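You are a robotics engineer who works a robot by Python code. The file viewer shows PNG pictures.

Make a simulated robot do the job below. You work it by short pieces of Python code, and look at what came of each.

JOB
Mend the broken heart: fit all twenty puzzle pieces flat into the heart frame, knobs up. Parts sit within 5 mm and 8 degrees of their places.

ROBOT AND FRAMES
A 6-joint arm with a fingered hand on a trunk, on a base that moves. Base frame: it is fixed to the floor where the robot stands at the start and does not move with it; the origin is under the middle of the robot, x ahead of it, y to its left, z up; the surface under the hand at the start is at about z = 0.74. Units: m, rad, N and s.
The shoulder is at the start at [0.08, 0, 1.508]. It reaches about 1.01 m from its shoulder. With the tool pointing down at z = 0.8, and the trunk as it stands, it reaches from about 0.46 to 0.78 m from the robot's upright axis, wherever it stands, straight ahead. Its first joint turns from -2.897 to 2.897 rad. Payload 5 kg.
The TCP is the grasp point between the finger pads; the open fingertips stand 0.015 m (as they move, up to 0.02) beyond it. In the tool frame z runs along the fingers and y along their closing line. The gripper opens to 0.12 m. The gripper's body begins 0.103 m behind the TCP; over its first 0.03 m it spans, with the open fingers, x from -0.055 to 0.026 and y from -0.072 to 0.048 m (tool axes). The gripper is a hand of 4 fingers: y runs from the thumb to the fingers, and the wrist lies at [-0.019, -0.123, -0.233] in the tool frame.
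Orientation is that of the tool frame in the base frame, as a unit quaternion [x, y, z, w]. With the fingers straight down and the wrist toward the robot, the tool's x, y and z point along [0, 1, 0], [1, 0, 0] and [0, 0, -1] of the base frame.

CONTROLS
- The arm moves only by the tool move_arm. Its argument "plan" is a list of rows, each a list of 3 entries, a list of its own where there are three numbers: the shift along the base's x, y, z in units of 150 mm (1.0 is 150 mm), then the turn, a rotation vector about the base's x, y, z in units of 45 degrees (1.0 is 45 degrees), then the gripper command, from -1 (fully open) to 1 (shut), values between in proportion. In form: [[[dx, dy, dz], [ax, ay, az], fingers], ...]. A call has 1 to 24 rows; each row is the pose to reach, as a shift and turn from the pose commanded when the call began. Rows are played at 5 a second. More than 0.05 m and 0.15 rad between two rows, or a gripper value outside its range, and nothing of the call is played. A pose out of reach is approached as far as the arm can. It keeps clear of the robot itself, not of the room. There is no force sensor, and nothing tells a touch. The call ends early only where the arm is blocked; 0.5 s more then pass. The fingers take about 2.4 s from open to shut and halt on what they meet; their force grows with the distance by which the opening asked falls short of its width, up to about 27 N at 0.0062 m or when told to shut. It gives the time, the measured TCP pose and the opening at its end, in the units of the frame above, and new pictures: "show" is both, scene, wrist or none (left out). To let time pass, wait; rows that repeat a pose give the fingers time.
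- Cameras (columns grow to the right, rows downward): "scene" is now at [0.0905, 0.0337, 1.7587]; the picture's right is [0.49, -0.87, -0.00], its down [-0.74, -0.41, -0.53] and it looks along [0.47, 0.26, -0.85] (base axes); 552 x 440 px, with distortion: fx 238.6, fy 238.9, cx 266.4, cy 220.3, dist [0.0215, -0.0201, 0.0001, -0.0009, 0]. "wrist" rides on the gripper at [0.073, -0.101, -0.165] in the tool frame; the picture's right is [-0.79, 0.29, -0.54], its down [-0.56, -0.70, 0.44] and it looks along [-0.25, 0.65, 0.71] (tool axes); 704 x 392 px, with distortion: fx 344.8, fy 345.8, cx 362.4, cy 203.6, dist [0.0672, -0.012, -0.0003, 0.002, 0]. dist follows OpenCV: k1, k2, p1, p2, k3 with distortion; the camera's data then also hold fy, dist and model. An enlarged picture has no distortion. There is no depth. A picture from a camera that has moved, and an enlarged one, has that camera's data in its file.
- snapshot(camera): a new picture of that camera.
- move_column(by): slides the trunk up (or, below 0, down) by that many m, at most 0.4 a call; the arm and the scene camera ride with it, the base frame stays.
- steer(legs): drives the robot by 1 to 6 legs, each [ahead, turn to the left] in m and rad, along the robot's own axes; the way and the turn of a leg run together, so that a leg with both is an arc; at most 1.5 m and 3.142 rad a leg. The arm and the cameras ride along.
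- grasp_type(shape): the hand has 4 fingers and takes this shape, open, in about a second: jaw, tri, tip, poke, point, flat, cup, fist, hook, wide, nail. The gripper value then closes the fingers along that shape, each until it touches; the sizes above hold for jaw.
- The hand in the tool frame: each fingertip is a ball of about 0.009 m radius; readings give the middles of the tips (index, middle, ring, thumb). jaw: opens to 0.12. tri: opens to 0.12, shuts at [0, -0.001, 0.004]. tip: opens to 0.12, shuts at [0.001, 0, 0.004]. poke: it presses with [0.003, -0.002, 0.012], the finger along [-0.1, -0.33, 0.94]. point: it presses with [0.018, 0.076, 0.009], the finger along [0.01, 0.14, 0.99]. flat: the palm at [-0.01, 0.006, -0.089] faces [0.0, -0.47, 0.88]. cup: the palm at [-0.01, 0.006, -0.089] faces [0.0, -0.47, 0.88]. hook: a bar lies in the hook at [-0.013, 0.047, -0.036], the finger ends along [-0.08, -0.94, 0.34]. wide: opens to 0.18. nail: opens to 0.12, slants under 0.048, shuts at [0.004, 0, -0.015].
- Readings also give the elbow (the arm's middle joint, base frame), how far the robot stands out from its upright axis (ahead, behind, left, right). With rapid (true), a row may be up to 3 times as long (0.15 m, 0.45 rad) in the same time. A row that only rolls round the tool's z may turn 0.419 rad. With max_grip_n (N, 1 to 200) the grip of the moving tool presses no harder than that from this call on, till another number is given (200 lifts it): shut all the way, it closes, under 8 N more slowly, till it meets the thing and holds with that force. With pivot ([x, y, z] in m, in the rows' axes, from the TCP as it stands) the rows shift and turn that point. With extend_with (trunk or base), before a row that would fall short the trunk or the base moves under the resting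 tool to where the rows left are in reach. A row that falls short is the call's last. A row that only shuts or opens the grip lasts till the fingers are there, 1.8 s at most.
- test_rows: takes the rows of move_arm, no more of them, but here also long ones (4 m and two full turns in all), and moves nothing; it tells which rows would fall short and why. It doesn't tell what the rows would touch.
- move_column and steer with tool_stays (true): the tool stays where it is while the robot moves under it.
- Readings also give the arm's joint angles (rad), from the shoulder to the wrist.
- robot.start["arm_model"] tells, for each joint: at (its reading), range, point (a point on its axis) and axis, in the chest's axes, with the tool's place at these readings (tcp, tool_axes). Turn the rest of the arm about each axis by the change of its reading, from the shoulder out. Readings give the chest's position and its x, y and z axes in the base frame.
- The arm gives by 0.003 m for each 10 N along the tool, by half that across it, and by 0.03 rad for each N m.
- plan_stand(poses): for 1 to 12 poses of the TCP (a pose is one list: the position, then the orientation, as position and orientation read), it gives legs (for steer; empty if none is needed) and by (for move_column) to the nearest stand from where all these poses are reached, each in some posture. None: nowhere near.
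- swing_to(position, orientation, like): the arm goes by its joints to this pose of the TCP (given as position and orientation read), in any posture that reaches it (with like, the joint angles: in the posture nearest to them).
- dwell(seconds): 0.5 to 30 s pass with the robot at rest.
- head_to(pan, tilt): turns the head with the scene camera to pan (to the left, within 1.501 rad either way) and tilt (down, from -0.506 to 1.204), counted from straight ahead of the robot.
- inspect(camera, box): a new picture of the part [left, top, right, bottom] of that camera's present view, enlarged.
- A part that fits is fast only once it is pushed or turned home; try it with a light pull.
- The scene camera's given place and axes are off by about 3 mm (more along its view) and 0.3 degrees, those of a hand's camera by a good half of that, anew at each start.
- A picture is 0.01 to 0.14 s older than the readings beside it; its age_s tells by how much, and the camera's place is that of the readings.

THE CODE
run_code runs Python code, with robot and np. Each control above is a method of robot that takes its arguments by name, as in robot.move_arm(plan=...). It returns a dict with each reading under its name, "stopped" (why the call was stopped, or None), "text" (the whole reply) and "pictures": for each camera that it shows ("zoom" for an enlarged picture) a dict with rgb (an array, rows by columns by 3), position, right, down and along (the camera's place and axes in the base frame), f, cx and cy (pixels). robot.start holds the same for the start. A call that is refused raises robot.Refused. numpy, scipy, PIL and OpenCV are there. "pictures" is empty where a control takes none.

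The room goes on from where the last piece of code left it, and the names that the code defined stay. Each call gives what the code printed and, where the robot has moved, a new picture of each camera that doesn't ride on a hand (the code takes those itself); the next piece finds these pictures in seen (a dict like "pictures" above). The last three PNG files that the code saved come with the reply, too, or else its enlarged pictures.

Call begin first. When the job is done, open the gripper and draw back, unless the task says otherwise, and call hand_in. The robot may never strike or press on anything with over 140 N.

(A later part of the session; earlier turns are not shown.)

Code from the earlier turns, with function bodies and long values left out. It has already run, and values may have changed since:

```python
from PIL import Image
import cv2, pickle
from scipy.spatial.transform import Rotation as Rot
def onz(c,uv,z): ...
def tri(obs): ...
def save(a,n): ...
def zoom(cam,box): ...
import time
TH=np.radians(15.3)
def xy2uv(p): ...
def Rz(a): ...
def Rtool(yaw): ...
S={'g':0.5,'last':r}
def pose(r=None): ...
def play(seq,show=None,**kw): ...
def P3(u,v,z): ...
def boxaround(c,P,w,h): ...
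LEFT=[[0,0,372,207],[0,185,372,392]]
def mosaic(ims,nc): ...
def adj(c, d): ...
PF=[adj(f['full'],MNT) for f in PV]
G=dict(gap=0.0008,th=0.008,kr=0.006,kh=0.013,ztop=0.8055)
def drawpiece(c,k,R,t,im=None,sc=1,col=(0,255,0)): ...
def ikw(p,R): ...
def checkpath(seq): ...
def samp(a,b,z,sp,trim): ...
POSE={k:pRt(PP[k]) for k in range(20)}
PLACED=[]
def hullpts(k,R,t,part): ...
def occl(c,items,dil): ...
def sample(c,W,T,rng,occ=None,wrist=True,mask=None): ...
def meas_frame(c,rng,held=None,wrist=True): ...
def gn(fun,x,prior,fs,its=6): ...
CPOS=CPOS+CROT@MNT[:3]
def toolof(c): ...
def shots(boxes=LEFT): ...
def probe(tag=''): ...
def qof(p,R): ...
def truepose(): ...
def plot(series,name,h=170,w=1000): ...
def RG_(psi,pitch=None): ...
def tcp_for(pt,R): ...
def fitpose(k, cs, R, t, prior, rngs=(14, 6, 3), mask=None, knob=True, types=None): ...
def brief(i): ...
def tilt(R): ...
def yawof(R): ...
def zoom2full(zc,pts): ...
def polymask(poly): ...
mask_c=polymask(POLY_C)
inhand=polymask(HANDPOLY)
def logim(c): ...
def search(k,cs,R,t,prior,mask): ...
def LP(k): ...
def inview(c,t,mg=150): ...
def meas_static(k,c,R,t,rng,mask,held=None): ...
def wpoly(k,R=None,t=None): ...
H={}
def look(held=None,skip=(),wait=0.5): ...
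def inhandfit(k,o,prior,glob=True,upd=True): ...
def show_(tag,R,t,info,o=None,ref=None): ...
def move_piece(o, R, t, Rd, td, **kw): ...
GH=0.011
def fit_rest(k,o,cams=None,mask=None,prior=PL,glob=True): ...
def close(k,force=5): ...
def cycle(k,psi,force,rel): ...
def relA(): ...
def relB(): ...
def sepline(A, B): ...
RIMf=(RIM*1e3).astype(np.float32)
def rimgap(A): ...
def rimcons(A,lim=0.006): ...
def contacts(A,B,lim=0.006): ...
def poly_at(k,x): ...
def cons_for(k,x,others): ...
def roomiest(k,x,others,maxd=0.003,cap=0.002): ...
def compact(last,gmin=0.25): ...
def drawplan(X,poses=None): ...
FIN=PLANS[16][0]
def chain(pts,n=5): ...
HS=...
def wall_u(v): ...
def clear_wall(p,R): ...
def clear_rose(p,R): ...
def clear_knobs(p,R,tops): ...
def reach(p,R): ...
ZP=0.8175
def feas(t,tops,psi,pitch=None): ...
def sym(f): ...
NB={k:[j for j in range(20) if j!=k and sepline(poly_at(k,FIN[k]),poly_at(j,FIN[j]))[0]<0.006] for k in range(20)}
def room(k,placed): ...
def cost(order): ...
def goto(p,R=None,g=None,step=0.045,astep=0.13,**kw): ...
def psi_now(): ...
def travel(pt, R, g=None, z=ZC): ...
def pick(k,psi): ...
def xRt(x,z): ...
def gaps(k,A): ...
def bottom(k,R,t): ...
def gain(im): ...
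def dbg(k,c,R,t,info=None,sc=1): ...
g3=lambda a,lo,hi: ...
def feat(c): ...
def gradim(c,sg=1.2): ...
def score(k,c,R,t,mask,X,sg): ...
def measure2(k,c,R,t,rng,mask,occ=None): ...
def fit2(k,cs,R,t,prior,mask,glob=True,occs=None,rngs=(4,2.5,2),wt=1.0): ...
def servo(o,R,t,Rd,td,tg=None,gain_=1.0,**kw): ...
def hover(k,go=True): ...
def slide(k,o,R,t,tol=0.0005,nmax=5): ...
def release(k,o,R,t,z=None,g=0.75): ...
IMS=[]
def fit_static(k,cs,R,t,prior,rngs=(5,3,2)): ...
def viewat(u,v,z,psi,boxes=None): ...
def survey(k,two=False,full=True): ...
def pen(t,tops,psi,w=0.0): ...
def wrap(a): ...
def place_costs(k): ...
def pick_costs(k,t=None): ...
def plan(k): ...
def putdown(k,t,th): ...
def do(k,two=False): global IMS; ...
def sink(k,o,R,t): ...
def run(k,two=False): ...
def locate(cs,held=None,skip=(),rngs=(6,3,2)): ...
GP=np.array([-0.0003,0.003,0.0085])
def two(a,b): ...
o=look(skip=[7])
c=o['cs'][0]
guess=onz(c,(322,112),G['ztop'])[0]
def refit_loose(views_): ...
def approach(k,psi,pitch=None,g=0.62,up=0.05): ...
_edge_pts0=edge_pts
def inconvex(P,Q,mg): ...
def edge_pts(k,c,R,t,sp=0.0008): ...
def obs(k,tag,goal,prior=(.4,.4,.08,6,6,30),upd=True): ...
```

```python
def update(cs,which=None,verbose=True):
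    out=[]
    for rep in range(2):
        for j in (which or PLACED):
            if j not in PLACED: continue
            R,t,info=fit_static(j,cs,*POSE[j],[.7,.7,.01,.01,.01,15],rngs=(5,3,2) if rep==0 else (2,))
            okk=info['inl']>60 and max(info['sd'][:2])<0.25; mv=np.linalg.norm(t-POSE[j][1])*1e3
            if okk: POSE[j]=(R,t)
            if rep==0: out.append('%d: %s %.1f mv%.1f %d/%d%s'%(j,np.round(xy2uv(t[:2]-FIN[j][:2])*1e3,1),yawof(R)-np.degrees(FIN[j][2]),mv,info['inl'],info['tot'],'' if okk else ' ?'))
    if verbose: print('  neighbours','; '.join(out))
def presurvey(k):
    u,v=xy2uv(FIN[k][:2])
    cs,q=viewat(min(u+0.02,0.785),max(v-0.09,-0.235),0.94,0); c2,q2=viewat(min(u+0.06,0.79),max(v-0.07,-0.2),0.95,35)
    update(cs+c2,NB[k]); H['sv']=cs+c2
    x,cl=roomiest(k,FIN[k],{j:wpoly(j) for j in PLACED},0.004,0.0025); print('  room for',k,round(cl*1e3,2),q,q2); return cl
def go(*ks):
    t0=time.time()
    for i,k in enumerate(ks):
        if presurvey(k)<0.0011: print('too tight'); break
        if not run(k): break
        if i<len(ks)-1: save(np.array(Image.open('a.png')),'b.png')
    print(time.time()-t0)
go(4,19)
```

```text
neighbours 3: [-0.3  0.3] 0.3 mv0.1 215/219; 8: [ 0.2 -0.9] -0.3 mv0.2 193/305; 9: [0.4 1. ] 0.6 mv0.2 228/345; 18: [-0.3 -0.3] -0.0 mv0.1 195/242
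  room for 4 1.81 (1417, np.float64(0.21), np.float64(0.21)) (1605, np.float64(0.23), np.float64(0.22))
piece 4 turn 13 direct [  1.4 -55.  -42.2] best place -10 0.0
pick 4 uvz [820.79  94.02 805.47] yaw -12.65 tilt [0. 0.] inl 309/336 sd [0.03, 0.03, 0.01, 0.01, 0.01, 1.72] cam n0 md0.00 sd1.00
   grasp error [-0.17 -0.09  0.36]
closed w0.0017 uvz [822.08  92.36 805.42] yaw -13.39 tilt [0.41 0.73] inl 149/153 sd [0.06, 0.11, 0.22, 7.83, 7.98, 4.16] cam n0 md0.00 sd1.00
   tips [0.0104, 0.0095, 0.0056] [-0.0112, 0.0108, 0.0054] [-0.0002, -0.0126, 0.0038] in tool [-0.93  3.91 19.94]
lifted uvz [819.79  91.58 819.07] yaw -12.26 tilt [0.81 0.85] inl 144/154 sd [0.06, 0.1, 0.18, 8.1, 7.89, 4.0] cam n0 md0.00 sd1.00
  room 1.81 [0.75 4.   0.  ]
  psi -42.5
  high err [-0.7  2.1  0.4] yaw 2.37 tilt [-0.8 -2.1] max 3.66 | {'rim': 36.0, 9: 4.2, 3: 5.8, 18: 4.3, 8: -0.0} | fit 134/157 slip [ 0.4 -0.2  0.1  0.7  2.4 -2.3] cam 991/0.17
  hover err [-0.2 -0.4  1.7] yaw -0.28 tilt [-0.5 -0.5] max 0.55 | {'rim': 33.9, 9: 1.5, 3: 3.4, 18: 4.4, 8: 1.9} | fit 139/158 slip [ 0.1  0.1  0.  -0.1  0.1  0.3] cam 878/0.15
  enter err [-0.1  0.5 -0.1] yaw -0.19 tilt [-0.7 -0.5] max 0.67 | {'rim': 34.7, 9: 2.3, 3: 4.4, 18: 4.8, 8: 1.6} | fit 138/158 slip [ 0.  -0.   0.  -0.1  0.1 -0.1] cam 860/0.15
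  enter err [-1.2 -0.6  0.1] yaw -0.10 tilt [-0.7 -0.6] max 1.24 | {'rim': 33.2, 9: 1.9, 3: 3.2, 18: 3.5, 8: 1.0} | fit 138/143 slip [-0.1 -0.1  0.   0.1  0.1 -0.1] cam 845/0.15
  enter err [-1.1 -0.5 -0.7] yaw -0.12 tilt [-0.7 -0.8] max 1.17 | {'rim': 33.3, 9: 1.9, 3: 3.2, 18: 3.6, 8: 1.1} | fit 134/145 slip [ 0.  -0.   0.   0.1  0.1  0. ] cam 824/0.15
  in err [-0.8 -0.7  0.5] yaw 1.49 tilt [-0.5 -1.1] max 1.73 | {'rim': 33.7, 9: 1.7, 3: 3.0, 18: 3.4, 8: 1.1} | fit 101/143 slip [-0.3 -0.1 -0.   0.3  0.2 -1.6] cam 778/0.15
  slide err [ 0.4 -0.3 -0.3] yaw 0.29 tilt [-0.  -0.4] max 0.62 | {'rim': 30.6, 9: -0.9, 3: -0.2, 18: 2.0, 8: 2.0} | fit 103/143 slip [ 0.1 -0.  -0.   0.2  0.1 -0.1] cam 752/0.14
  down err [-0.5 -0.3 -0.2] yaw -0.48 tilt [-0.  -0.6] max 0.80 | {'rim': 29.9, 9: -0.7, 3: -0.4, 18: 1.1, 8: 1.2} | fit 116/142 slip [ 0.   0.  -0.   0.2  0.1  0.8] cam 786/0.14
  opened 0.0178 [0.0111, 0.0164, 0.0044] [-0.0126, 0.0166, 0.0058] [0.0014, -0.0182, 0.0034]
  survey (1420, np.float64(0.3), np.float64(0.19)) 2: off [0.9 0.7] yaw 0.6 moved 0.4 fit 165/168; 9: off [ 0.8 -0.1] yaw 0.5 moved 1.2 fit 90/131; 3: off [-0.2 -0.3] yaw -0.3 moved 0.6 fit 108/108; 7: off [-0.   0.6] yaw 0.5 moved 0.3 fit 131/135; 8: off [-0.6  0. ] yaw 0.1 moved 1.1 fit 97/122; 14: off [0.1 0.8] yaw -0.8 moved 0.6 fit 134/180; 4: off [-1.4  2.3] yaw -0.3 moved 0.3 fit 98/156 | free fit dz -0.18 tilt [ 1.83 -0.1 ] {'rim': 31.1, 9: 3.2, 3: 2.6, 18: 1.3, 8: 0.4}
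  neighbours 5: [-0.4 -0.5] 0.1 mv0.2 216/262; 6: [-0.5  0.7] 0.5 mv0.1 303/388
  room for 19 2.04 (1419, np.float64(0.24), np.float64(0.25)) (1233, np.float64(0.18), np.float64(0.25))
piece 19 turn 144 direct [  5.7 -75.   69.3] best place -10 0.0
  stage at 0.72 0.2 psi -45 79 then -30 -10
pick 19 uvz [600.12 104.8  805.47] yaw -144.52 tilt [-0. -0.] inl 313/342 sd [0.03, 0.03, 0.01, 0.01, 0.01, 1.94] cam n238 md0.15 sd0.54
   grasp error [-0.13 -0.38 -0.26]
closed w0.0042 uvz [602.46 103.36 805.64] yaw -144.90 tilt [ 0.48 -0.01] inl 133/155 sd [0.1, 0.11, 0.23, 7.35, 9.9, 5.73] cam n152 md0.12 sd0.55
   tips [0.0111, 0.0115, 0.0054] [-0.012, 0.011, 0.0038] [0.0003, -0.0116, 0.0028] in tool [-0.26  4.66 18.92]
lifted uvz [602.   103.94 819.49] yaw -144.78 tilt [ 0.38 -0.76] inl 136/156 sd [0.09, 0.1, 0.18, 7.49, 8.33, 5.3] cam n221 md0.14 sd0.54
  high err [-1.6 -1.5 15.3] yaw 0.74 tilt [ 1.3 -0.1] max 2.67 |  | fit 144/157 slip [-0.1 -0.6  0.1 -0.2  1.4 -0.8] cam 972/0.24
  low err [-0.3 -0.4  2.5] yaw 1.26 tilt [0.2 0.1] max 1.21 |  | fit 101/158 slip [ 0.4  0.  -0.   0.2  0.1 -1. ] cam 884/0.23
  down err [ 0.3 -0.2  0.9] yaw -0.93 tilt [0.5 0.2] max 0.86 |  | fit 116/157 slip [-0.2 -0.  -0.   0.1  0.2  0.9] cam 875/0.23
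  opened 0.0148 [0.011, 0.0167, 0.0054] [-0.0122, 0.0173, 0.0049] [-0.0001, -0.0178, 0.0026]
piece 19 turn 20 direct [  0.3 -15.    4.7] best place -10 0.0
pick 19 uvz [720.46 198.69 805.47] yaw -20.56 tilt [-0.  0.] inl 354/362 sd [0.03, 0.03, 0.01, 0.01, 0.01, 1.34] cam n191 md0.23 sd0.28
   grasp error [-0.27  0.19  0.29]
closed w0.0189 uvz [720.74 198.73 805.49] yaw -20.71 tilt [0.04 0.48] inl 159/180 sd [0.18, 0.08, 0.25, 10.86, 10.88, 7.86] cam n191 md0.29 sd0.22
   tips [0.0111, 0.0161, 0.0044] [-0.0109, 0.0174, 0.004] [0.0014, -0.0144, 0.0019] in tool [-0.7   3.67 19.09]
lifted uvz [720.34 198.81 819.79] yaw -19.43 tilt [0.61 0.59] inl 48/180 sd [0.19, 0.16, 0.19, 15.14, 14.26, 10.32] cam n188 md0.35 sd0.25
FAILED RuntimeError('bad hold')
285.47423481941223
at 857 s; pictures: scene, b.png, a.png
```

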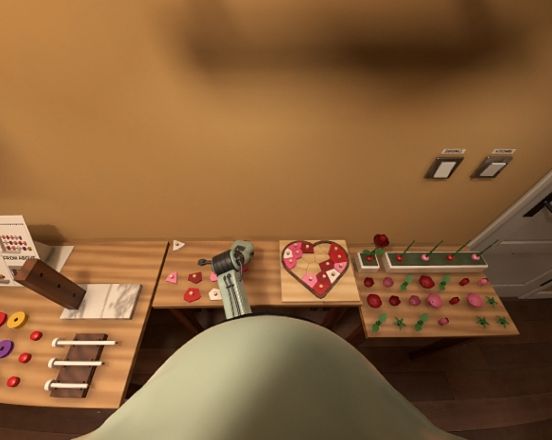

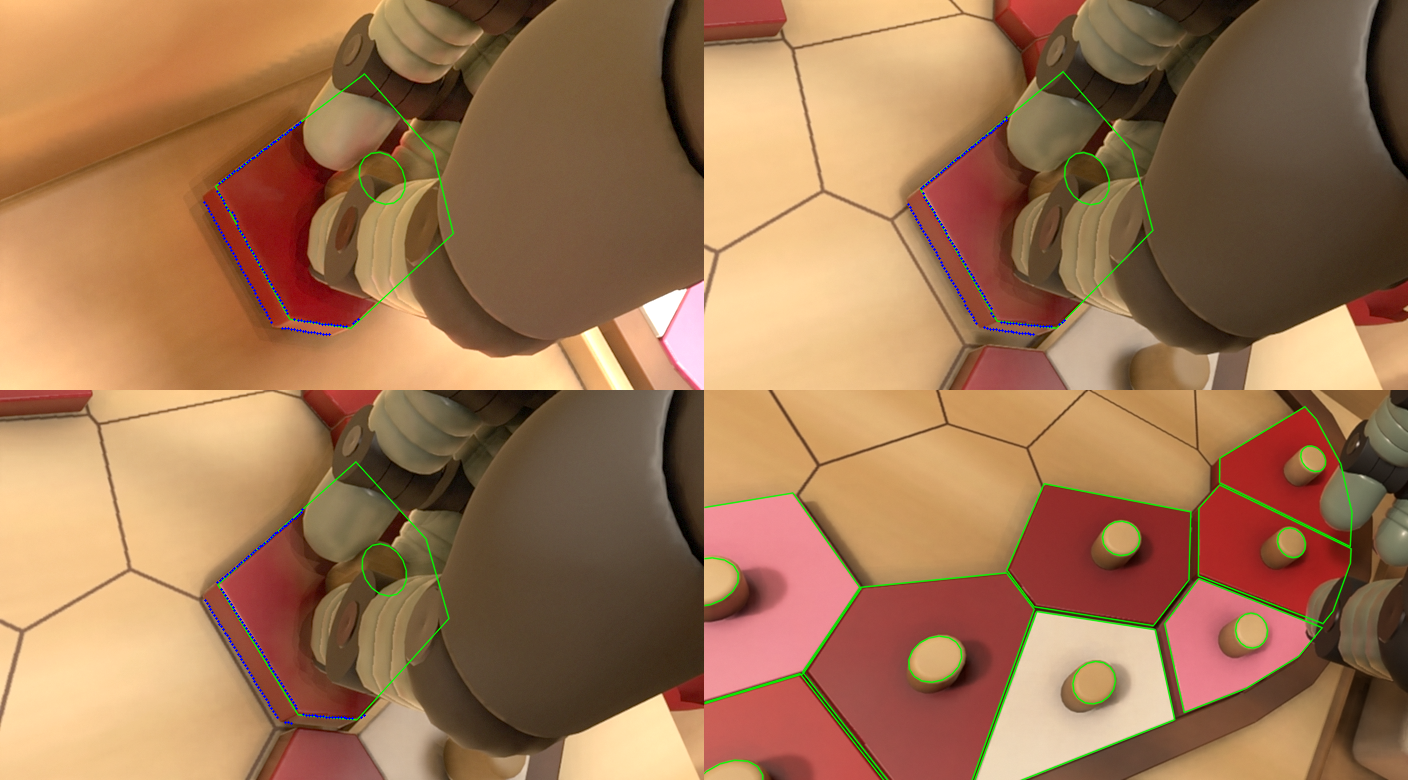

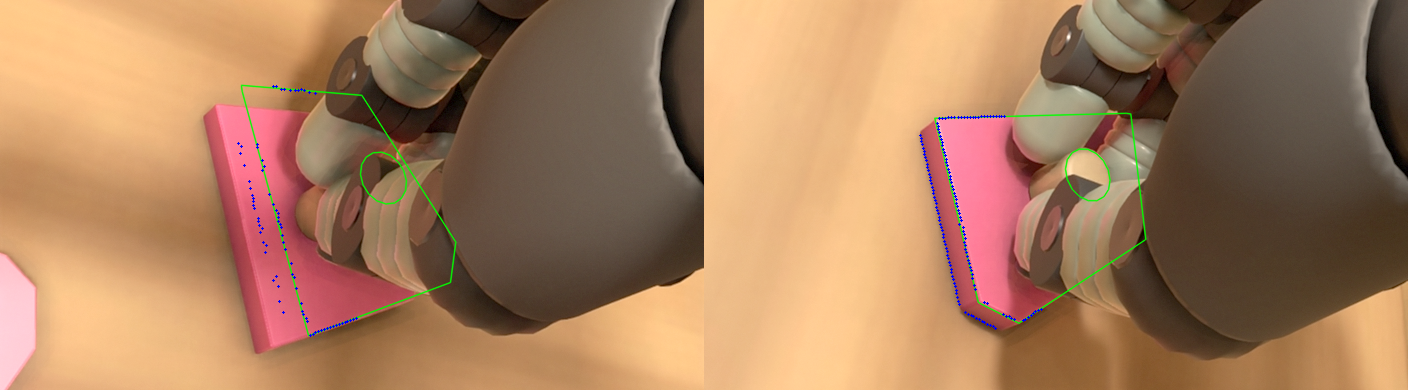

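```python
GP=np.array([-0.0003,0.003,0.0089])
def close(k,force=3):
    R,t=POSE[k]
    r=play([(S['p'],S['R'],0.76)]); r=play([(S['p'],S['R'],1.0)],max_grip_n=force); S['last']=r=robot.dwell(seconds=1.5)
    for n in range(2):
        if r['width']<0.008: break
        print('   fingers stuck at',r['width']); goto(S['p']+[0,0,0.001]); S['last']=r=robot.dwell(seconds=2.0)
    p,Rt=pose(); H['R']=Rt.T@R; H['t']=Rt.T@(t-p)
    o=look(k,wait=0); H['R']=o['R'].T@R; H['t']=o['R'].T@(t-o['p'])
    R,t,info=inhandfit(k,o,[1.2,1.2,0.25,20,20,50]); show_('closed w%.4f'%r['width'],R,t,info,o); print('   tips',r['fingertips'][0],r['fingertips'][1],r['fingertips'][3],'in tool',np.round(H['t']*1e3,2))
    return o,R,t,info
r=play([(S['p'],S['R'],0.62)]); goto(S['p']+[0,0,0.02],step=0.01)
run(19)
```

```text
piece 19 turn 20 direct [  0.3 -15.    5.3] best place -10 0.0
pick 19 uvz [720.1  199.87 805.47] yaw -20.95 tilt [-0.  0.] inl 358/374 sd [0.03, 0.03, 0.01, 0.01, 0.01, 1.31] cam n181 md0.22 sd0.26
   grasp error [0.03 0.59 0.55]
closed w0.0036 uvz [720.58 198.95 805.66] yaw -19.25 tilt [-1.43 -0.29] inl 179/179 sd [0.13, 0.07, 0.23, 6.79, 7.05, 4.38] cam n190 md0.27 sd0.23
   tips [0.0127, 0.0084, 0.0065] [-0.0098, 0.0118, 0.0037] [-0.0004, -0.0119, 0.0034] in tool [-1.02  3.8  20.19]
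lifted uvz [720.33 198.61 818.94] yaw -18.99 tilt [-0.67  1.32] inl 179/179 sd [0.11, 0.06, 0.19, 6.14, 6.54, 3.85] cam n186 md0.30 sd0.25
  room 2.04 [ 0.47 -2.78  0.34]
  psi 4.3
  high err [-1.  -1.1 -1. ] yaw -0.51 tilt [1.  1.6] max 2.01 | {'rim': 2.0, 6: 3.6, 5: 0.1} | fit 163/180 slip [-0.3 -0.   0.   0.9 -1.2  0.6] cam 627/0.24
  hover err [-0.6 -0.1  3.6] yaw 0.05 tilt [0.2 0.2] max 0.63 | {'rim': 1.7, 6: 2.6, 5: 1.5} | fit 167/180 slip [ 0.   0.   0.   0.1 -0.   0.1] cam 471/0.38
  hover err [-0.1 -0.1 -1.2] yaw -0.03 tilt [0.2 0.2] max 0.19 | {'rim': 2.0, 6: 2.2, 5: 1.9} | fit 171/179 slip [-0.  -0.   0.   0.1 -0.1  0.1] cam 446/0.28
  enter err [-0.5 -0.1  0.5] yaw -0.09 tilt [0.3 0.3] max 0.58 | {'rim': 1.8, 6: 2.5, 5: 1.5} | fit 170/179 slip [-0.   0.   0.   0.1 -0.1  0. ] cam 436/0.45
  enter err [ 0.   0.1 -0.4] yaw -0.05 tilt [0.2 0.3] max 0.09 | {'rim': 2.0, 6: 2.0, 5: 2.1} | fit 163/180 slip [ 0.2  0.2  0.  -0.1  0.  -0. ] cam 388/0.45
  in err [-0.1  0.   0.1] yaw -0.06 tilt [0.3 0.2] max 0.15 | {'rim': 2.0, 6: 2.1, 5: 2.0} | fit 102/111 slip [ 0.  -0.  -0.   0.1  0.1  0. ] cam 386/0.45
  slide err [-0.4  0.5  1. ] yaw 0.63 tilt [0.4 0.3] max 1.02 | {'rim': -0.8, 6: 0.4, 5: 4.2} | fit 96/111 slip [-0.4 -0.2 -0.   0.1 -0.1 -0.9] cam 360/0.45
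  slide err [ 0.2  0.9 -0.2] yaw 0.60 tilt [0.4 0.4] max 1.16 | {'rim': -0.7, 6: -0.4, 5: 5.0} | fit 83/110 slip [ 0.5  0.6  0.  -0.   0.1 -0.5] cam 354/0.45
  slide err [-0.2 -0.5 -0.5] yaw -0.46 tilt [0.4 0.2] max 0.81 | {'rim': 0.2, 6: 0.3, 5: 3.5} | fit 102/110 slip [-0.3 -0.4 -0.   0.1  0.   0.6] cam 365/0.45
  down err [-0.1 -0.4 -0.2] yaw -0.90 tilt [0.4 0.2] max 0.83 | {'rim': -0.1, 6: 0.0, 5: 3.5} | fit 89/111 slip [0.1 0.2 0.  0.  0.1 0.4] cam 364/0.45
  opened 0.0134 [0.0103, 0.0161, 0.0055] [-0.0104, 0.0167, 0.0048] [0.0006, -0.0187, 0.0039]
  survey (1041, np.float64(0.26), np.float64(0.23)) 6: off [-0.2  0.9] yaw 0.5 moved 0.4 fit 160/176; 14: off [0.2 0.4] yaw -1.1 moved 0.4 fit 115/138; 19: off [-0.3 -0.2] yaw -0.2 moved 0.2 fit 178/182 | free fit dz -0.33 tilt [-0.79  0.62] {'rim': -0.1, 6: 0.7, 5: 3.9}
at 889 s; pictures: scene, a.png
```

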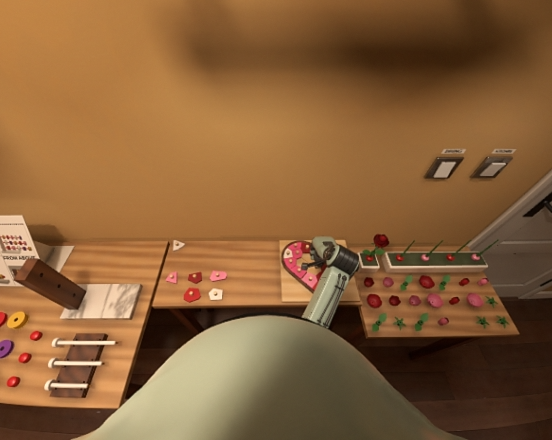

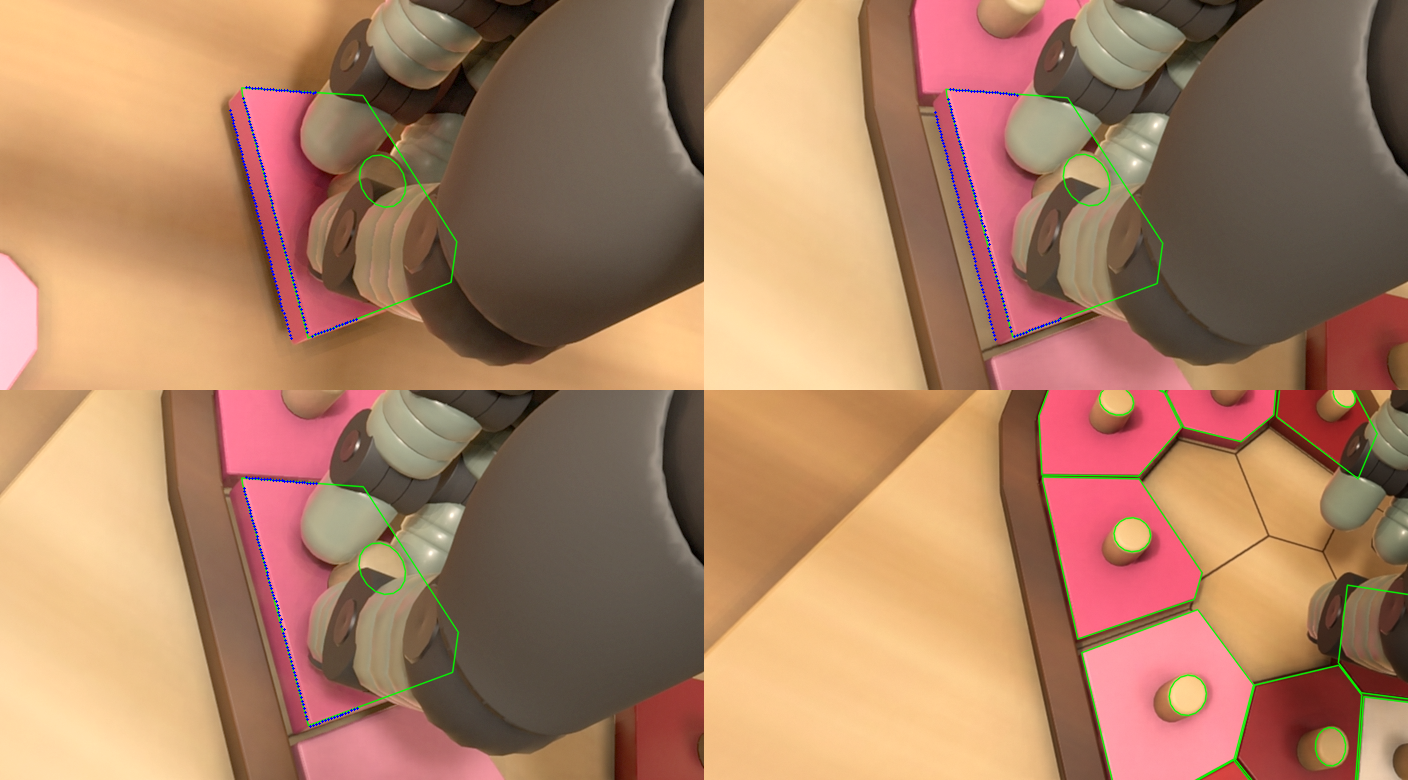

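```python
def Rlean(psi,beta): return Rz(TH)@Rot.from_rotvec([0,-np.radians(beta),0]).as_matrix()@Rtool(np.radians(psi))
GPT=np.array([0.001,0.0,0.0068]); t=POSE[0][1]
for psi in (60,70,80,90):
    for beta in (15,20,25,30):
        R=Rlean(psi,beta); p=t+[0,0,0.012]-R@GPT; m=checkpath([(p,R,0),(p+[0,0,0.05],R,0)])
        print(psi,beta,'wall %.3f'%clear_wall(p,R),'reach',None if m is None else round(m.min(),2),'y tilt',round(np.degrees(R[2,1]),1),'cam z',round((p+R@CPOS)[2],3))
```

```text
60 15 wall 0.008 reach 0.47 y tilt 7.4 cam z 0.955
60 20 wall 0.014 reach 0.52 y tilt 9.8 cam z 0.941
60 25 wall 0.019 reach 0.56 y tilt 12.1 cam z 0.926
60 30 wall 0.022 reach 0.57 y tilt 14.3 cam z 0.91
70 15 wall 0.010 reach 0.39 y tilt 5.1 cam z 0.957
70 20 wall 0.016 reach 0.47 y tilt 6.7 cam z 0.944
70 25 wall 0.022 reach 0.52 y tilt 8.3 cam z 0.931
70 30 wall 0.025 reach 0.55 y tilt 9.8 cam z 0.916
80 15 wall 0.014 reach 0.28 y tilt 2.6 cam z 0.961
80 20 wall 0.019 reach 0.39 y tilt 3.4 cam z 0.949
80 25 wall 0.025 reach 0.46 y tilt 4.2 cam z 0.937
80 30 wall 0.027 reach 0.52 y tilt 5.0 cam z 0.923
90 15 wall 0.019 reach 0.12 y tilt 0.0 cam z 0.965
90 20 wall 0.024 reach 0.28 y tilt 0.0 cam z 0.955
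90 25 wall 0.029 reach 0.39 y tilt 0.0 cam z 0.944
90 30 wall 0.030 reach 0.46 y tilt 0.0 cam z 0.931
at 889 s; pictures: none, as the robot has not moved
```

```python
P,e=tri([(PF[5],(137,81)),(PF[6],(245,166)),(PF[4],(141,36)),(PF[7],(273,119)),(PF[8],(335,163))]); print(xy2uv(P),P[2],e)
R=Rlean(90,20); p=POSE[0][1]+[0,0,0.012]-R@GPT; W=HS[:,:3]@R.T+p; uv=xy2uv(W)
d=np.hypot(np.maximum(xy2uv(P)[1]-uv[:,1],0),np.maximum(W[:,2]-P[2],0))-HS[:,3]; print('clear of left table',d.min())
```

```text
[0.84778271 0.54034226] 0.7969333026409537 [array([-2.1, -0.5]), array([-0.2, -1.5]), array([ 0.3, -0.8]), array([0.3, 2.9]), array([1.1, 0.2])]
clear of left table 0.024699454255400953
at 889 s; pictures: none, as the robot has not moved
```

```python
travel(P3(0.70,0.25,0.8),RG_(40),z=0.92)
r=robot.grasp_type(shape='tip'); S['last']=r; S['g']=-1; r=play([(S['p'],S['R'],0.6)],max_grip_n=4); print(r['width'],r['fingertips'])
R=Rlean(90,20); t=POSE[0][1]; pg=t+[0,0,0.012]-R@GPT
goto(pg+P3(-0.04,-0.03,0.07),R); goto(pg+[0,0,0.025],R,step=0.02)
o=look(skip=[0]); R0_,t0_,info=fit_rest(0,o,prior=[2,2,.01,.01,.01,30]); show_('piece 0',R0_,t0_,info,o)
e=t0_+[0,0,0.037]-(o['p']+o['R']@GPT); print(np.round(np.r_[xy2uv(e),e[2]]*1e3,1))
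sc=robot.head_to(pan=0.5,tilt=0.95)['pictures']['scene']; z=zoom('scene',boxaround(sc,t+[0,0,0.06],92,73))
save(np.hstack([np.vstack([dbg(0,o['cs'][0],R0_,t0_,info),np.zeros((53,704,3),np.uint8)]),z['rgb']]),'a.png')
```

```text
0.0237 [[0.0011, 0.0205, 0.0049], [-0.0118, -0.004, -0.0544], [-0.0327, -0.0078, -0.0646], [-0.0003, -0.0229, 0.004]]
piece 0 uvz [825.1  489.77 805.48] yaw -144.12 tilt [-0. -0.] inl 470/478 sd [0.03, 0.02, 0.01, 0.01, 0.01, 1.33] cam n115 md0.25 sd0.30
[ 1.9  0.3 -0.4]
at 901 s; pictures: scene, a.png
```

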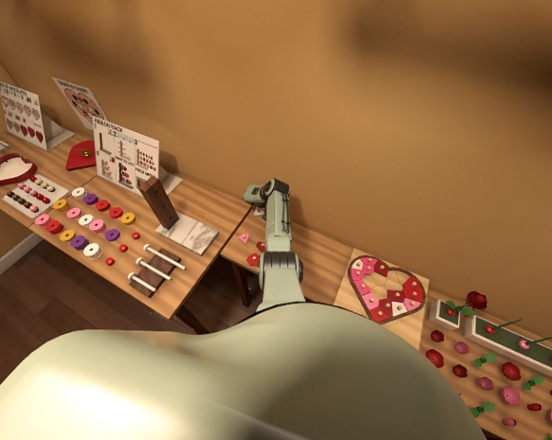

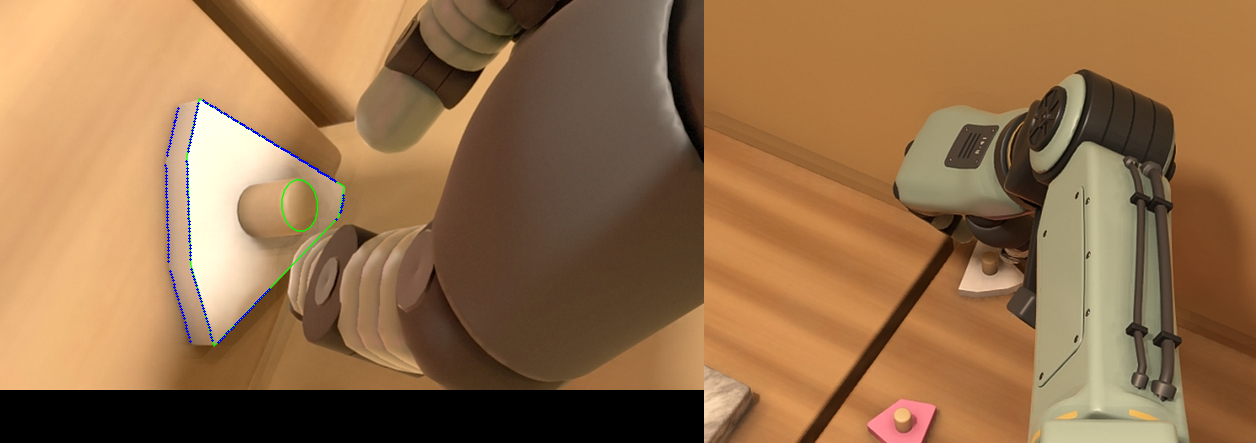

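```python
POSE[0]=(R0_,t0_)
goto(S['p']+e); goto(S['p']+[0,0,-0.024],step=0.007); ims=[]
for it in range(4):
    o=look(skip=[0]); R0_,t0_,info=fit_rest(0,o,[0],mask_c,[.5,.5,.01,.01,.01,5],False); e=t0_+[0,0,0.012]-(o['p']+o['R']@GPT); print(np.round(np.r_[xy2uv(e),e[2]]*1e3,1),info['inl'],info['tot'])
    if abs(xy2uv(e)[0])<0.0005 and np.abs(e).max()<0.0009: break
    e[2]=max(e[2]*0.7,-0.0012); goto(S['p']+e)
ims.append(dbg(0,o['cs'][0],R0_,t0_,info))
r=play([(S['p'],S['R'],1.0)],max_grip_n=3); S['last']=r=robot.dwell(seconds=2.5); print(r['width'],r['fingertips'])
H['R']=o['R'].T@R0_; H['t']=o['R'].T@(t0_-o['p'])
o=look(0,wait=0); R,t,info=inhandfit(0,o,[1.2,1.2,0.25,20,20,50]); show_('closed',R,t,info,o); ims.append(dbg(0,o['cs'][0],R,t,info))
save(mosaic(ims,2),'a.png')
```

```text
[ 0.2  0.1 -0.5] 168 174
0.0107 [[0.0025, 0.014, 0.0048], [-0.0107, -0.0037, -0.062], [-0.0323, -0.007, -0.0725], [0.0001, -0.0171, 0.0037]]
closed uvz [824.75 488.08 805.88] yaw -144.91 tilt [-0.5  -0.39] inl 173/177 sd [0.11, 0.15, 0.17, 8.09, 9.52, 10.46] cam n122 md0.15 sd0.26
at 907 s; pictures: scene, a.png
```

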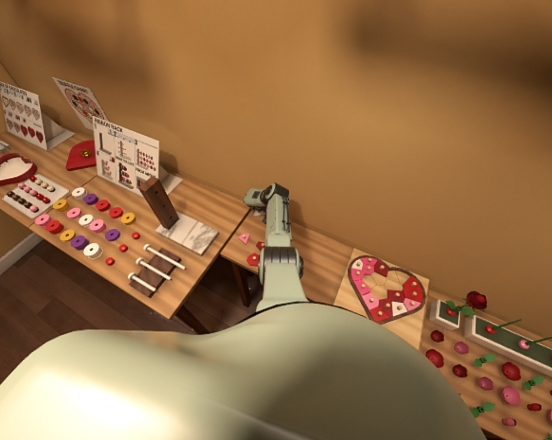

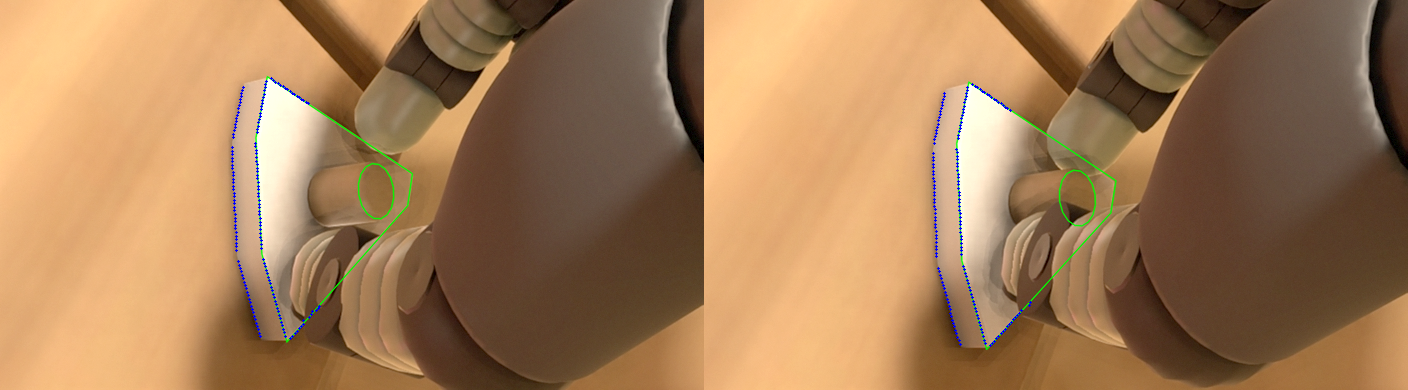

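```python
goto(S['p']+[0,0,0.005],step=0.003)
o=look(0); R,t,info=inhandfit(0,o,[.6,.6,0.25,25,25,30]); show_('lifted',R,t,info,o)
assert info['inl']>0.6*info['tot']
goto(S['p']+P3(-0.06,0,0),step=0.012); goto(S['p']+P3(0,-0.09,0),step=0.015)
o=look(0); R,t,info=inhandfit(0,o,[.8,.8,0.25,40,40,60]); show_('moved',R,t,info,o); ims=[dbg(0,o['cs'][0],R,t,info)]
assert info['inl']>0.6*info['tot']
goto(S['p']+[0,0,max(G['ztop']-t[2],-0.007)],step=0.002); robot.dwell(seconds=0.5)
play([(S['p'],S['R'],1.0)],max_grip_n=1); robot.dwell(seconds=0.7); play([(S['p'],S['R'],0.6)]); robot.dwell(seconds=0.5)
goto(S['p']+[0,0,0.025],step=0.007); POSE[0]=(Rz(np.radians(yawof(R))),np.r_[t[:2],G['ztop']])
o=look(skip=[0]); R,t,info=fit_rest(0,o,prior=[2,2,.01,.01,.01,50]); show_('rest',R,t,info,o); POSE[0]=(R,t); ims.append(dbg(0,o['cs'][0],R,t,info))
goto(S['p']+[0,0,0.05]); goto(P3(0.70,0.3,0.93),RG_(40))
r=robot.grasp_type(shape='tri'); S['last']=r; r=play([(S['p'],S['R'],0.62)],max_grip_n=10); r=robot.dwell(seconds=1.0); print(r['width'],r['fingertips'])
robot.head_to(pan=0.0,tilt=0.95)
save(mosaic(ims,2),'a.png')
```

```text
lifted uvz [823.64 488.51 811.15] yaw -145.70 tilt [-0.07  0.46] inl 174/177 sd [0.1, 0.15, 0.17, 7.83, 9.37, 10.24] cam n121 md0.16 sd0.27
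moved uvz [763.11 396.83 812.19] yaw -146.25 tilt [-0.27  0.57] inl 175/177 sd [0.1, 0.15, 0.18, 8.33, 10.11, 11.04] cam n324 md0.95 sd0.18
rest uvz [764.84 397.81 805.47] yaw -146.51 tilt [-0. -0.] inl 404/474 sd [0.03, 0.03, 0.01, 0.01, 0.01, 1.49] cam n304 md0.40 sd0.19
0.0233 [[0.011, 0.0194, 0.0048], [-0.0109, 0.0199, 0.0034], [-0.0324, -0.008, -0.0651], [-0.0007, -0.0227, 0.0032]]
at 927 s; pictures: scene, a.png
```

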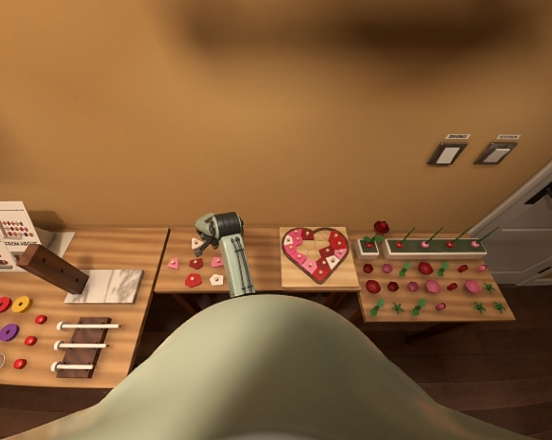

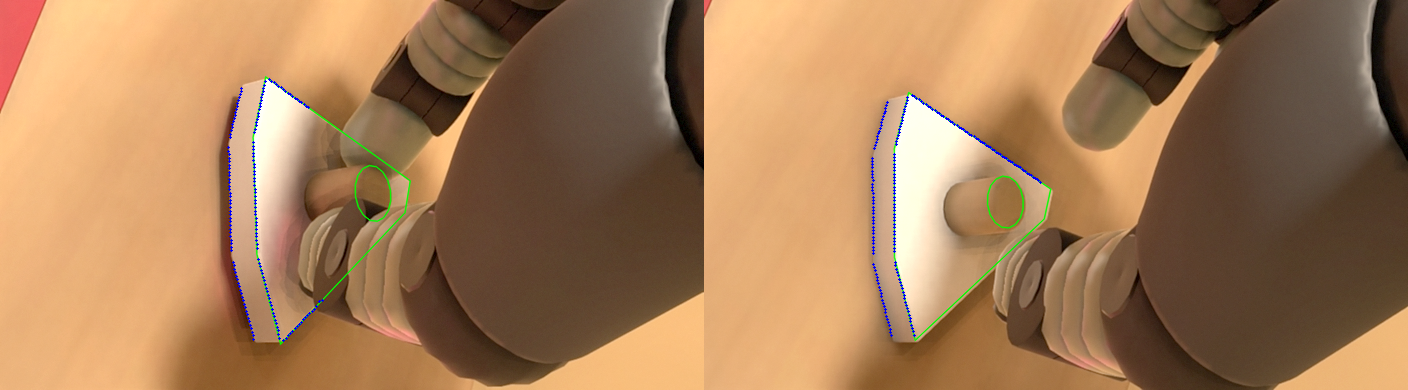

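```python
go(0,17)
```

```text
neighbours 2: [0.4 1.1] 0.8 mv0.7 373/387
  room for 0 2.19 (1054, np.float64(0.45), np.float64(0.23)) (1707, np.float64(0.34), np.float64(0.23))
piece 0 turn 147 direct [1.e+08] best place -10 0.0
  stage at 0.72 0.2 psi -50 77 then -30 -10
pick 0 uvz [765.55 398.86 805.47] yaw -146.38 tilt [-0. -0.] inl 326/326 sd [0.04, 0.03, 0.01, 0.01, 0.01, 1.49] cam n0 md0.00 sd1.00
   grasp error [ 0.92 -0.51 -0.35]
closed w0.0056 uvz [764.66 397.94 805.66] yaw -148.83 tilt [-0.03  0.28] inl 152/155 sd [0.1, 0.12, 0.22, 8.46, 11.63, 7.76] cam n0 md0.00 sd1.00
   tips [0.0113, 0.0107, 0.0045] [-0.0122, 0.0108, 0.0042] [-0.0001, -0.0126, 0.0035] in tool [-0.14  3.32 19.37]
lifted uvz [764.06 398.09 820.35] yaw -148.86 tilt [ 0.02 -0.02] inl 149/155 sd [0.08, 0.1, 0.18, 8.12, 11.04, 7.32] cam n0 md0.00 sd1.00
  high err [-1.8 -1.4 14. ] yaw 0.15 tilt [-0.   0.7] max 2.44 |  | fit 155/156 slip [-0.  -0.4 -0.2  0.6  0.1 -0.2] cam 905/0.24
  low err [0.  0.9 4. ] yaw 0.28 tilt [0.2 0.2] max 0.95 |  | fit 155/156 slip [ 0.   0.  -0.   0.1  0.1 -0.1] cam 900/0.23
  down err [ 0.3 -0.8  0.5] yaw -0.04 tilt [-0.2 -0. ] max 0.87 |  | fit 154/154 slip [-0.2  0.2 -0.  -0.3 -0.3  0. ] cam 895/0.22
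  opened 0.0147 [0.0126, 0.0157, 0.0045] [-0.0118, 0.0157, 0.0039] [-0.0007, -0.0175, 0.0027]
piece 0 turn 20 direct [  0.3 -15.    4.8] best place -10 0.0
pick 0 uvz [720.02 200.3  805.47] yaw -18.88 tilt [-0.  0.] inl 374/374 sd [0.04, 0.03, 0.01, 0.01, 0.01, 1.39] cam n170 md0.21 sd0.29
   grasp error [0.44 0.32 0.67]
closed w0.0018 uvz [719.86 198.89 805.57] yaw -18.76 tilt [-0.76  0.5 ] inl 176/176 sd [0.13, 0.08, 0.23, 6.25, 7.61, 4.27] cam n190 md0.24 sd0.22
   tips [0.0115, 0.0073, 0.0052] [-0.0111, 0.0105, 0.0051] [-0.0005, -0.012, 0.0048] in tool [-1.24  3.54 20.56]
lifted uvz [719.27 200.13 818.16] yaw -19.86 tilt [-1.32 -0.23] inl 177/177 sd [0.11, 0.06, 0.19, 5.9, 7.31, 4.03] cam n90 md0.32 sd0.33
  room 2.19 [-4.    3.57  0.55]
  psi 5.4
  high err [-1.6  0.8 -0.1] yaw -1.30 tilt [0.8 0.5] max 2.38 | {'rim': 2.8, 2: 1.6} | fit 177/177 slip [ 0.1 -0.   0.   0.8 -0.3  1.2] cam 990/0.17
  hover err [-0.6 -0.3  1.6] yaw 0.17 tilt [ 0.1 -0.1] max 0.76 | {'rim': 2.9, 2: 1.6} | fit 177/177 slip [ 0.   0.  -0.  -0.2  0.2 -0.1] cam 866/0.17
  enter err [-0.5 -0.5  0. ] yaw 0.31 tilt [ 0.  -0.4] max 0.80 | {'rim': 2.9, 2: 1.5} | fit 177/177 slip [ 0.1 -0.  -0.  -0.   0.3 -0.2] cam 803/0.16
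  enter err [-0.4 -0.6  0. ] yaw 0.17 tilt [ 0.  -0.4] max 0.78 | {'rim': 2.8, 2: 1.4} | fit 176/177 slip [-0.   0.  -0.  -0.  -0.1  0.1] cam 800/0.16
  enter err [ 0.7 -0.6  0.1] yaw 0.19 tilt [ 0.1 -0.2] max 0.98 | {'rim': 1.8, 2: 1.8} | fit 177/177 slip [ 0.   0.1  0.   0.  -0.2  0. ] cam 770/0.16
  in err [ 0.1 -0.2 -0.1] yaw 0.13 tilt [ 0.  -0.1] max 0.26 | {'rim': 2.2, 2: 2.0} | fit 177/177 slip [-0.  -0.   0.   0.  -0.1  0. ] cam 787/0.16
  slide err [-0.6  0.2 -0.4] yaw 0.20 tilt [-0.1 -0.1] max 0.70 | {'rim': 0.7, 2: -1.0} | fit 177/177 slip [-0.   0.  -0.  -0.1 -0.   0. ] cam 750/0.16
  down err [-0.4  0.5 -0.3] yaw 0.86 tilt [ 0.  -0.8] max 1.21 | {'rim': 0.4, 2: -0.6} | fit 125/177 slip [ 0.3  0.  -0.  -0.   0.7 -0.6] cam 757/0.15
  opened 0.0128 [0.0115, 0.0177, 0.0052] [-0.0116, 0.0168, 0.005] [0.0, -0.0183, 0.0044]
  survey (1014, np.float64(0.44), np.float64(0.2)) 2: off [ 0.4 -0.7] yaw 0.1 moved 1.8 fit 132/187; 1: off [0.7 0.6] yaw 0.1 moved 0.4 fit 124/130; 9: off [ 0.4 -0.1] yaw 0.4 moved 0.4 fit 113/182; 7: off [-0.3  0.9] yaw 0.7 moved 0.4 fit 102/106; 14: off [-0.   0.8] yaw -0.3 moved 0.4 fit 125/202; 0: off [-0.8  0.1] yaw 0.4 moved 0.3 fit 130/136 | free fit dz 0.30 tilt [-0.3  -0.39] {'rim': 0.8, 2: 0.4}
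  neighbours 6: [-0.5  0.7] 0.4 mv0.4 296/377; 7: [-0.2  0.4] 0.5 mv0.5 284/302; 19: [-0.4 -0.2] -0.2 mv0.1 347/364
  room for 17 2.46 (1542, np.float64(0.29), np.float64(0.24)) (1291, np.float64(0.27), np.float64(0.24))
piece 17 turn -30 direct [ 0.  25.  -4.5] best place -5 0.0
pick 17 uvz [599.42 289.26 805.47] yaw 29.42 tilt [-0.  0.] inl 320/320 sd [0.03, 0.03, 0.01, 0.01, 0.01, 2.61] cam n586 md0.27 sd0.26
   grasp error [ 0.15  0.89 -0.16]
closed w0.0042 uvz [598.16 289.46 805.53] yaw 31.44 tilt [ 0.01 -0.15] inl 186/186 sd [0.12, 0.05, 0.21, 5.59, 5.36, 3.47] cam n523 md0.34 sd0.30
   tips [0.0109, 0.01, 0.0052] [-0.0124, 0.0081, 0.0043] [-0.0004, -0.0126, 0.0033] in tool [ 0.6   2.8  19.65]
lifted uvz [598.16 290.52 819.13] yaw 31.52 tilt [ 0.24 -0.09] inl 187/187 sd [0.1, 0.04, 0.17, 5.47, 5.25, 3.37] cam n588 md0.23 sd0.26
  room 2.46 [ 0.11 -4.    0.  ]
  psi -6.2
  high err [-1.4  2.1 -1.2] yaw -0.64 tilt [ 0.7 -1.8] max 3.14 | {'rim': 33.9, 6: 2.6, 7: 2.8, 19: 0.2} | fit 185/187 slip [ 0.6 -0.   0.1  0.5  1.8  0.8] cam 984/0.24
  hover err [-0.6 -1.3  3.3] yaw -0.20 tilt [-0.2  0. ] max 1.52 | {'rim': 37.1, 6: 6.2, 7: 3.5, 19: 2.6} | fit 187/187 slip [-0.   0.   0.  -0.   0.1 -0.1] cam 912/0.22
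  hover err [-0.2  0.3 -0.8] yaw 0.28 tilt [-0.3 -0.1] max 0.54 | {'rim': 36.1, 6: 4.6, 7: 2.6, 19: 2.0} | fit 187/187 slip [-0.  0.  0. -0.  0. -0.] cam 860/0.22
  in err [0.1 0.7 0.2] yaw 0.47 tilt [-0.4 -0.1] max 0.94 | {'rim': 36.1, 6: 4.1, 7: 2.1, 19: 2.2} | fit 133/133 slip [-0.   0.   0.  -0.1 -0.  -0.1] cam 798/0.22
  slide err [ 0.3 -1.3 -1. ] yaw -0.06 tilt [-0.4 -0.1] max 1.39 | {'rim': 35.6, 6: 2.2, 7: 0.3, 19: 2.5} | fit 99/99 slip [ 0. -0.  0.  0.  0. -0.] cam 720/0.24
  slide err [0.3 0.6 0.8] yaw 0.07 tilt [-0.3 -0.1] max 0.76 | {'rim': 34.0, 6: 0.3, 7: -0.5, 19: 1.6} | fit 99/99 slip [ 0.  -0.   0.   0.1  0.  -0. ] cam 730/0.24
  down err [-0.7  0.   0.1] yaw -3.59 tilt [-0.2 -0.2] max 2.54 | {'rim': 34.4, 6: 0.2, 7: -0.1, 19: -0.2} | fit 83/101 slip [-0.4 -0.   0.   0.3 -0.1  3.6] cam 709/0.22
  opened 0.0158 [0.0106, 0.0158, 0.0055] [-0.0125, 0.0161, 0.005] [-0.0007, -0.0192, 0.004]
  survey (1085, np.float64(0.38), np.float64(0.21)) 1: off [0.9 0.3] yaw 0.3 moved 0.3 fit 176/177; 7: off [0.2 0.6] yaw 0.1 moved 0.5 fit 201/208; 14: off [0.3 0.5] yaw -1.0 moved 0.5 fit 176/211; 19: off [-1.5 -0.3] yaw 0.2 moved 1.0 fit 89/101; 17: off [-1.3  0.1] yaw 0.9 moved 0.1 fit 130/139 | free fit dz 0.29 tilt [ 0.39 -0.84] {'rim': 33.3, 6: 0.9, 7: 1.7, 19: 1.1}
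390.5377242565155
at 1033 s; pictures: scene, b.png, a.png
```

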